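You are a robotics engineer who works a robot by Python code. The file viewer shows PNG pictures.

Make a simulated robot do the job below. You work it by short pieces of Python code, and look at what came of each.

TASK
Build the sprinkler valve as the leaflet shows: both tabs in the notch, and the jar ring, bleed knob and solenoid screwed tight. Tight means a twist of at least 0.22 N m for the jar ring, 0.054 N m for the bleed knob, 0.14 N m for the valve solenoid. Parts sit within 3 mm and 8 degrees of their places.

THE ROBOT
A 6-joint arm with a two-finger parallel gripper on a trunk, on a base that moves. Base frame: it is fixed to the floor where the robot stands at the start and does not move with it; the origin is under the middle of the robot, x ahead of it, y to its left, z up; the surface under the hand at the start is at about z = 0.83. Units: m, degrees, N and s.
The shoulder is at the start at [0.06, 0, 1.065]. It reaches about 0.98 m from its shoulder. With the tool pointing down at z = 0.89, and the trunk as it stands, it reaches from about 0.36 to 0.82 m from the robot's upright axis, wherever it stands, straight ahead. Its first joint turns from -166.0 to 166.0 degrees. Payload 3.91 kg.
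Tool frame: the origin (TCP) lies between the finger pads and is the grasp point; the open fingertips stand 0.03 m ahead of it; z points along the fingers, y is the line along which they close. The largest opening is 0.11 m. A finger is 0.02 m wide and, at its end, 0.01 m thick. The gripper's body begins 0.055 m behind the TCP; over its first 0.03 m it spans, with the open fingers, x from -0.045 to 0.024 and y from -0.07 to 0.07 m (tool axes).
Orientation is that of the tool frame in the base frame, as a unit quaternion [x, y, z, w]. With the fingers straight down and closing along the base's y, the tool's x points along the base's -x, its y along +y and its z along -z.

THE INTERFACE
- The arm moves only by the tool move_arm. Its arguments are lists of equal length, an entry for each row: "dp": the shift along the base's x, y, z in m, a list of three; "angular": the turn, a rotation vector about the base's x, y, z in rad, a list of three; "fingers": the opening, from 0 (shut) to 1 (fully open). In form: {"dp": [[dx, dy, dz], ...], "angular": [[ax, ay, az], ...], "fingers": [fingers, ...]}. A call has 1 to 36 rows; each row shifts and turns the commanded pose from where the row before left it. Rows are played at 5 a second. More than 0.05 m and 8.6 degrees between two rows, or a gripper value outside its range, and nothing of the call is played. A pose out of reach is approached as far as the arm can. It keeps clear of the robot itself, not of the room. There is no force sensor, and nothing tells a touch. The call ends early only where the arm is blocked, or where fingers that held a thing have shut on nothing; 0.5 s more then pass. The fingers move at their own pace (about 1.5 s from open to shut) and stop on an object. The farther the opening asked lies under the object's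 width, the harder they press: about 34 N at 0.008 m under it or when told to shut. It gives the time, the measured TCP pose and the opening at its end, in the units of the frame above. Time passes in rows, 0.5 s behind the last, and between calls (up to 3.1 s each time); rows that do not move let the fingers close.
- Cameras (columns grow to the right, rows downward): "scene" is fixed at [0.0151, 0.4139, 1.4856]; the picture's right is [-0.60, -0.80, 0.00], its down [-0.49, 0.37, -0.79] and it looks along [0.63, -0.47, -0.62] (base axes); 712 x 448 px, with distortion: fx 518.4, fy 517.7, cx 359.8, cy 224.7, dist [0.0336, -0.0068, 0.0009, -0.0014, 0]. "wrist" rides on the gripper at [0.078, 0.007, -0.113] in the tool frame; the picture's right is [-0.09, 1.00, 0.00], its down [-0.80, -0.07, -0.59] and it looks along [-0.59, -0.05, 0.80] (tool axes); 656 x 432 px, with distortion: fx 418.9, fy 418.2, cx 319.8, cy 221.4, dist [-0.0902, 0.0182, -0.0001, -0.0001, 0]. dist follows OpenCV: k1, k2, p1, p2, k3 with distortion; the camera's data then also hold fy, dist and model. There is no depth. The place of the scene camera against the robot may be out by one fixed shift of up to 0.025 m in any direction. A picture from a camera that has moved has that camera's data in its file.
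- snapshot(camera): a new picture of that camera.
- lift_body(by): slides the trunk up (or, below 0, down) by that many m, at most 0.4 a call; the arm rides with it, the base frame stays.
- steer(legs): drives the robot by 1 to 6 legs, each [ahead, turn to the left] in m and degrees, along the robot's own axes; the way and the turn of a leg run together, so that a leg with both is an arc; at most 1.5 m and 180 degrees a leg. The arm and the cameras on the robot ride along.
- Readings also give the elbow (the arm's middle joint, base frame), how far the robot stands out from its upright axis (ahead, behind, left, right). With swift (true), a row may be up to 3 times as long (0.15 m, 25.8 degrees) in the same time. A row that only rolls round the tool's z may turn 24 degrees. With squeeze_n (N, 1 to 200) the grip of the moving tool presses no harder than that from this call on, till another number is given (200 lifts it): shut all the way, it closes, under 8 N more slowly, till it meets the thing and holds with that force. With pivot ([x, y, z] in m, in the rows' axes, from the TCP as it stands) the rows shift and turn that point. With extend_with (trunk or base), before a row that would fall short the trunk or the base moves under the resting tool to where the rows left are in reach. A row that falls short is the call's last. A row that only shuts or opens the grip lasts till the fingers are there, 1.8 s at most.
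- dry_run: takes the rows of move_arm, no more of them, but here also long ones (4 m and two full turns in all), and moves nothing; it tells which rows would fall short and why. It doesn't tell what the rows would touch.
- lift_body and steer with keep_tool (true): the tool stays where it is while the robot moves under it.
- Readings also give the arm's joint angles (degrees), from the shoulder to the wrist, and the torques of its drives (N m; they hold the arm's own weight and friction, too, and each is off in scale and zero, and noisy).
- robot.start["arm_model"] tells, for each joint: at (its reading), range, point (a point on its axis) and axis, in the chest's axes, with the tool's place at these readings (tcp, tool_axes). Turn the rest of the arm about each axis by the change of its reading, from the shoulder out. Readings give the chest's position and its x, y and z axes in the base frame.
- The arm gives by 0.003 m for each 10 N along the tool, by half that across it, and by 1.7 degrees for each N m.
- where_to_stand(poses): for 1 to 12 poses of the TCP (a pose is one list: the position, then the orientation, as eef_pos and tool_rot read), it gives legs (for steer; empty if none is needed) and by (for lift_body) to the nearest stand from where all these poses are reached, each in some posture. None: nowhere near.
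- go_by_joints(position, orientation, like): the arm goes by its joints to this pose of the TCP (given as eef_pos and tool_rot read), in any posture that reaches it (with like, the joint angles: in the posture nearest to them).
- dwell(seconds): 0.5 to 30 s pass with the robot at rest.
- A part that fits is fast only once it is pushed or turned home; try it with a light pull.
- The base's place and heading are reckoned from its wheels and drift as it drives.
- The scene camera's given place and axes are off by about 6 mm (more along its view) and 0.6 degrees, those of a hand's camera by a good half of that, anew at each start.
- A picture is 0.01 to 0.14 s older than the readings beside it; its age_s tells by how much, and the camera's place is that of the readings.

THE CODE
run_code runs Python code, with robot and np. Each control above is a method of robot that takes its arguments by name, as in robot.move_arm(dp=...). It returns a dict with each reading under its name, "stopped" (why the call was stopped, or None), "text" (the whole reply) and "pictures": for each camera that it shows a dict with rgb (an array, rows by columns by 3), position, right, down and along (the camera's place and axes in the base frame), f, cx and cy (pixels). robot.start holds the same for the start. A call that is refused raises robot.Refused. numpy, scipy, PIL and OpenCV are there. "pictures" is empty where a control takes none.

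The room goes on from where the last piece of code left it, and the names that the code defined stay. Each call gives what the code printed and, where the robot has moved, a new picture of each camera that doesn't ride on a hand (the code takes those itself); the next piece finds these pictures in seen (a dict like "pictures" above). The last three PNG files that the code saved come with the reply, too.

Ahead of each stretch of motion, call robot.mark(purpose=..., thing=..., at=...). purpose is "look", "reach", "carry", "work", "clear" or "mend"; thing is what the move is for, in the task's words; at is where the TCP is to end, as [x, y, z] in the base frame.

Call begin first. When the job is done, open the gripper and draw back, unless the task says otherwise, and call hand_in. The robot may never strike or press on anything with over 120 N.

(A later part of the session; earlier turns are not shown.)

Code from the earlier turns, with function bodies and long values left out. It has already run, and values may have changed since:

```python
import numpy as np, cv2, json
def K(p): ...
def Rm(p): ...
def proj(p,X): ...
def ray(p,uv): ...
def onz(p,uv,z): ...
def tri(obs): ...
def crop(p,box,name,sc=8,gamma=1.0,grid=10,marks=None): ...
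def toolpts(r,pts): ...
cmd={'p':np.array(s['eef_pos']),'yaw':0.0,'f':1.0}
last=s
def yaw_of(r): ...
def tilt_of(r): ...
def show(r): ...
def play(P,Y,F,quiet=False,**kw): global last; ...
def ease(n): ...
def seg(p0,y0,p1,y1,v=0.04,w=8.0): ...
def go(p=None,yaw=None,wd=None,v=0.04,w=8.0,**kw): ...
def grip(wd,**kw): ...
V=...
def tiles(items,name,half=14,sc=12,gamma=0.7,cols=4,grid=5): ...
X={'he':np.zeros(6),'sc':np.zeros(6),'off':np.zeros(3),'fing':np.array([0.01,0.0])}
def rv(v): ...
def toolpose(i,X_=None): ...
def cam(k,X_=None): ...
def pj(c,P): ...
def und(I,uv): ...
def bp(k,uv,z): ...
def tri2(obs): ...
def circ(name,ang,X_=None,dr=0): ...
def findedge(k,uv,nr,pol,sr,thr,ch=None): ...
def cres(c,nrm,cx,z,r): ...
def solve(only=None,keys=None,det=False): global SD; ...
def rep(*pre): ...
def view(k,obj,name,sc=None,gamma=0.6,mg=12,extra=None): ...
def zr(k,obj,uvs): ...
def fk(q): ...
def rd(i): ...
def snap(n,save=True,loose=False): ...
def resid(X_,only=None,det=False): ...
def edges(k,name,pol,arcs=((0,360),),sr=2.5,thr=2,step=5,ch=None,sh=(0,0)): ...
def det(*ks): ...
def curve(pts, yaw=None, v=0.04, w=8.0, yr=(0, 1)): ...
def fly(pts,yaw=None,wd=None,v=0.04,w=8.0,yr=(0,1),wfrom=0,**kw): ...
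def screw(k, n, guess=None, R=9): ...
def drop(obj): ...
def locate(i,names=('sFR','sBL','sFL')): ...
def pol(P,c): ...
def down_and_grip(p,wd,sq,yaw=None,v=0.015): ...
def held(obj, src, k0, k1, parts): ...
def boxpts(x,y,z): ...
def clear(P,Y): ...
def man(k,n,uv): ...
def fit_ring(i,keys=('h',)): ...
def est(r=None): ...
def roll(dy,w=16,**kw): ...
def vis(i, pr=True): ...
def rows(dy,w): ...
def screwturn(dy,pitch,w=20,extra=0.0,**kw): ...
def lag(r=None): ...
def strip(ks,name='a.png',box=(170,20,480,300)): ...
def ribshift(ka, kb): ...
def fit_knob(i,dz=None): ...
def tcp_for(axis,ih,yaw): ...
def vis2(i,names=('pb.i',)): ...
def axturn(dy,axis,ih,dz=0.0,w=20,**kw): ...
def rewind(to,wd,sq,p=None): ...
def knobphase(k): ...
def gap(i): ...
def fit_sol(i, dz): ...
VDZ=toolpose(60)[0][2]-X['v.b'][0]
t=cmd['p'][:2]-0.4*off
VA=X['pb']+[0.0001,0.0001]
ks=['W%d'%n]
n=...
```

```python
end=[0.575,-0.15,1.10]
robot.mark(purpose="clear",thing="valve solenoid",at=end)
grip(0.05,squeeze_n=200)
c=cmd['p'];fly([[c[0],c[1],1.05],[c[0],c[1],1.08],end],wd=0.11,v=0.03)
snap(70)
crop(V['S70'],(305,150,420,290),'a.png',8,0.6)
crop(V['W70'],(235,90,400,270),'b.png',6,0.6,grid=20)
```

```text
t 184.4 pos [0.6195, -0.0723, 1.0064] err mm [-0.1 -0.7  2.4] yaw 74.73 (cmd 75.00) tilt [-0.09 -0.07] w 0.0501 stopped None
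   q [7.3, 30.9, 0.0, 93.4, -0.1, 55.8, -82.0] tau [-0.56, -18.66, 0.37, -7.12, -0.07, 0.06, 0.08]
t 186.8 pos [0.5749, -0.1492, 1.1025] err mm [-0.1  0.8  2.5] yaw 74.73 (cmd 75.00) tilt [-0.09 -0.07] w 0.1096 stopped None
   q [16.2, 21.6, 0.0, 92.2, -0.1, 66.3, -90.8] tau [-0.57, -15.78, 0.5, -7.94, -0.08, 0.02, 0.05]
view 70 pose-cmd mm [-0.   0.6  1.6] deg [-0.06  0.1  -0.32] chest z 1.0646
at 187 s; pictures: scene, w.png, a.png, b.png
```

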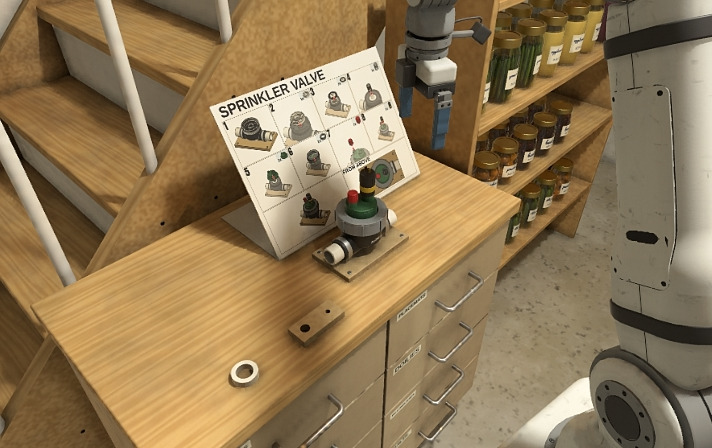

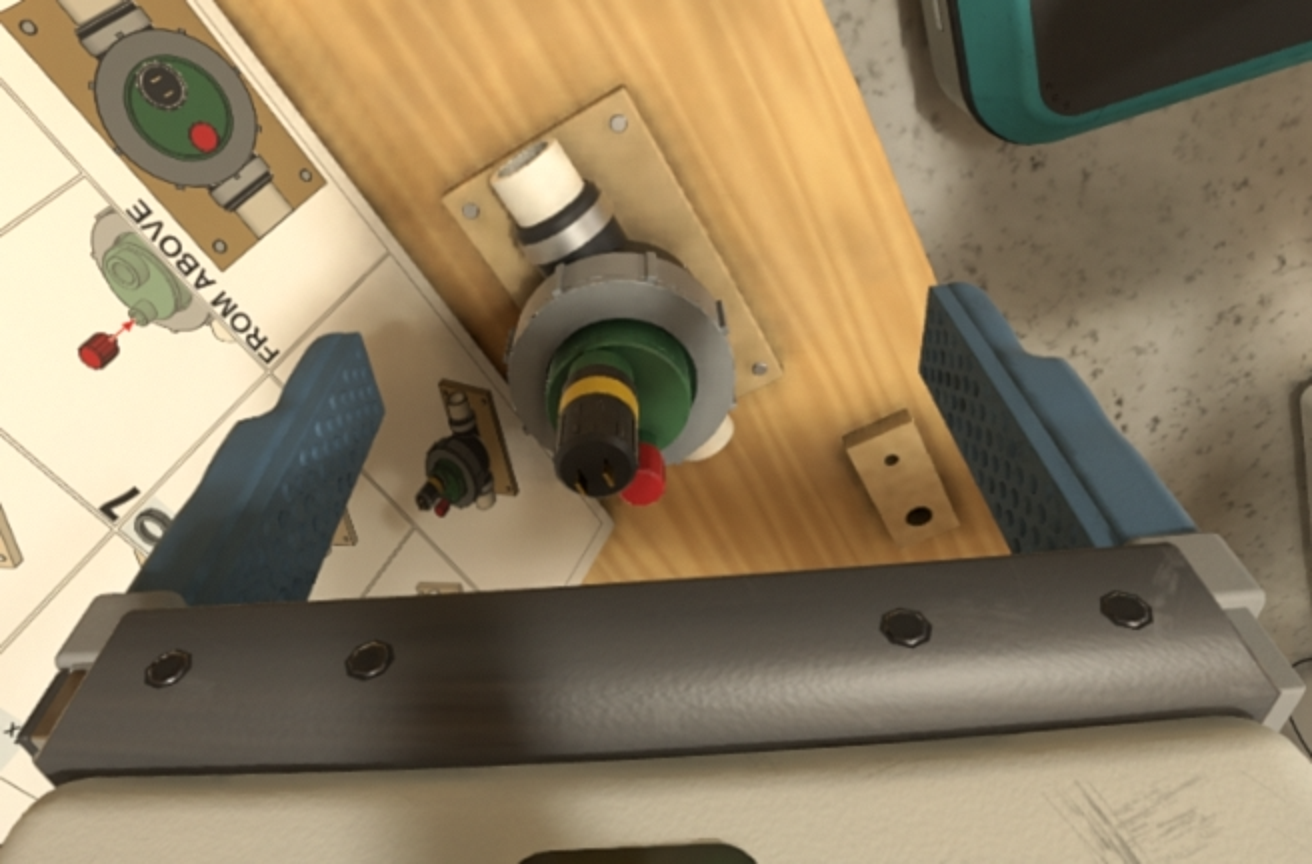

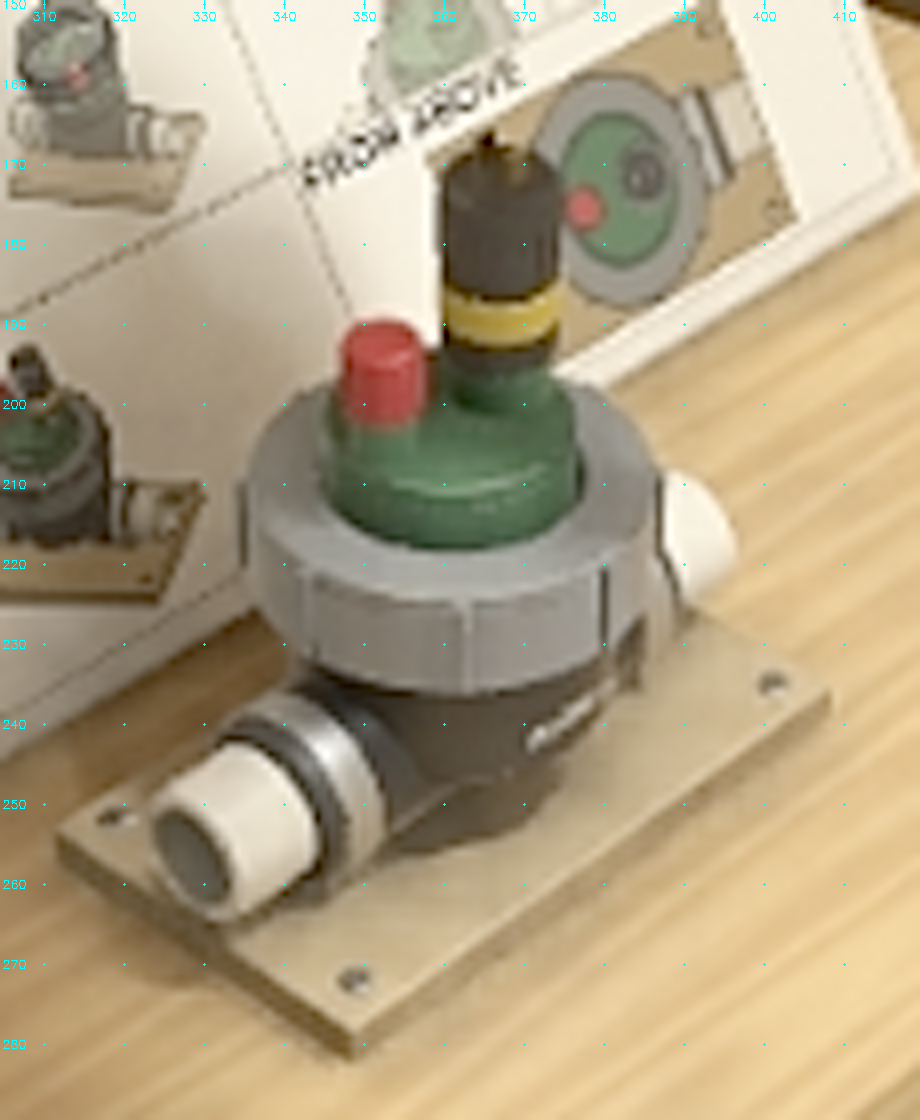

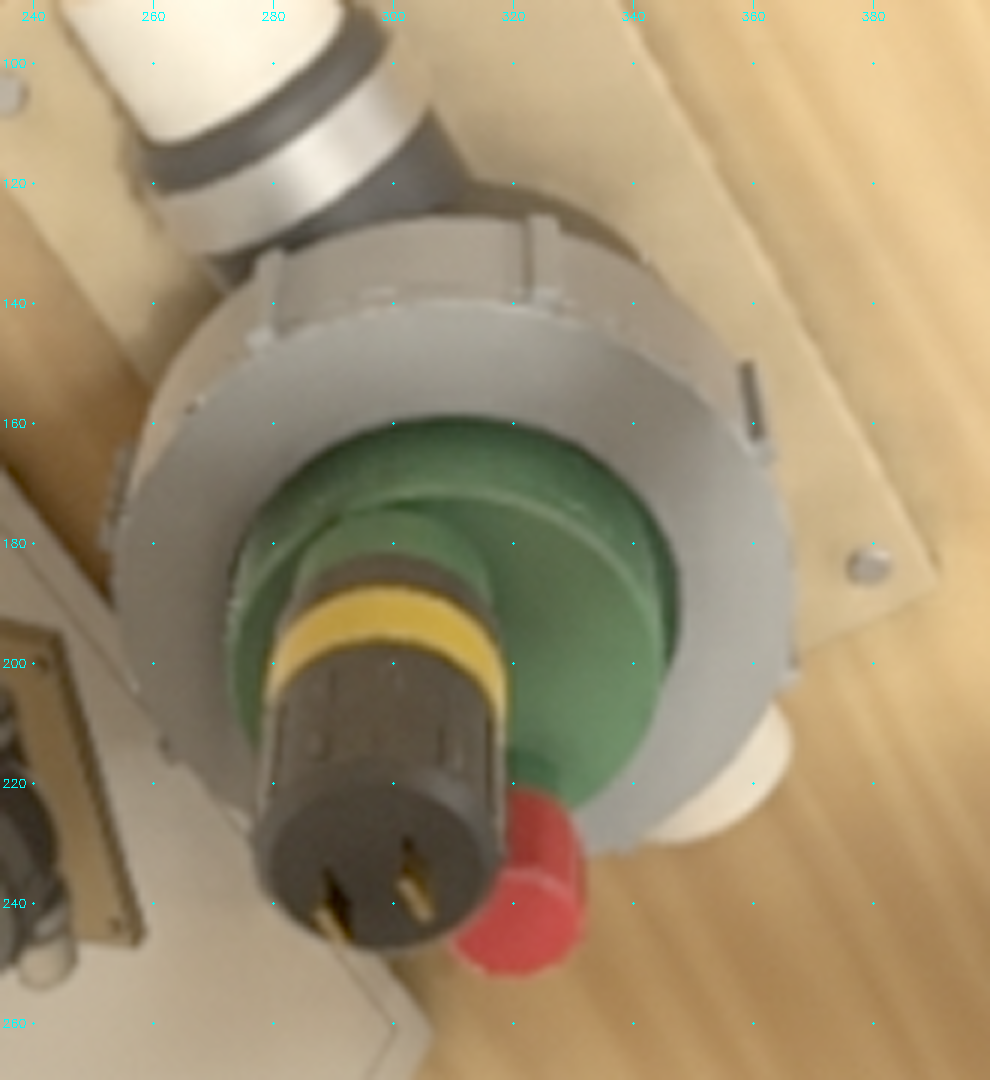

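Request:
hand_in()

```text
Handed in.
```

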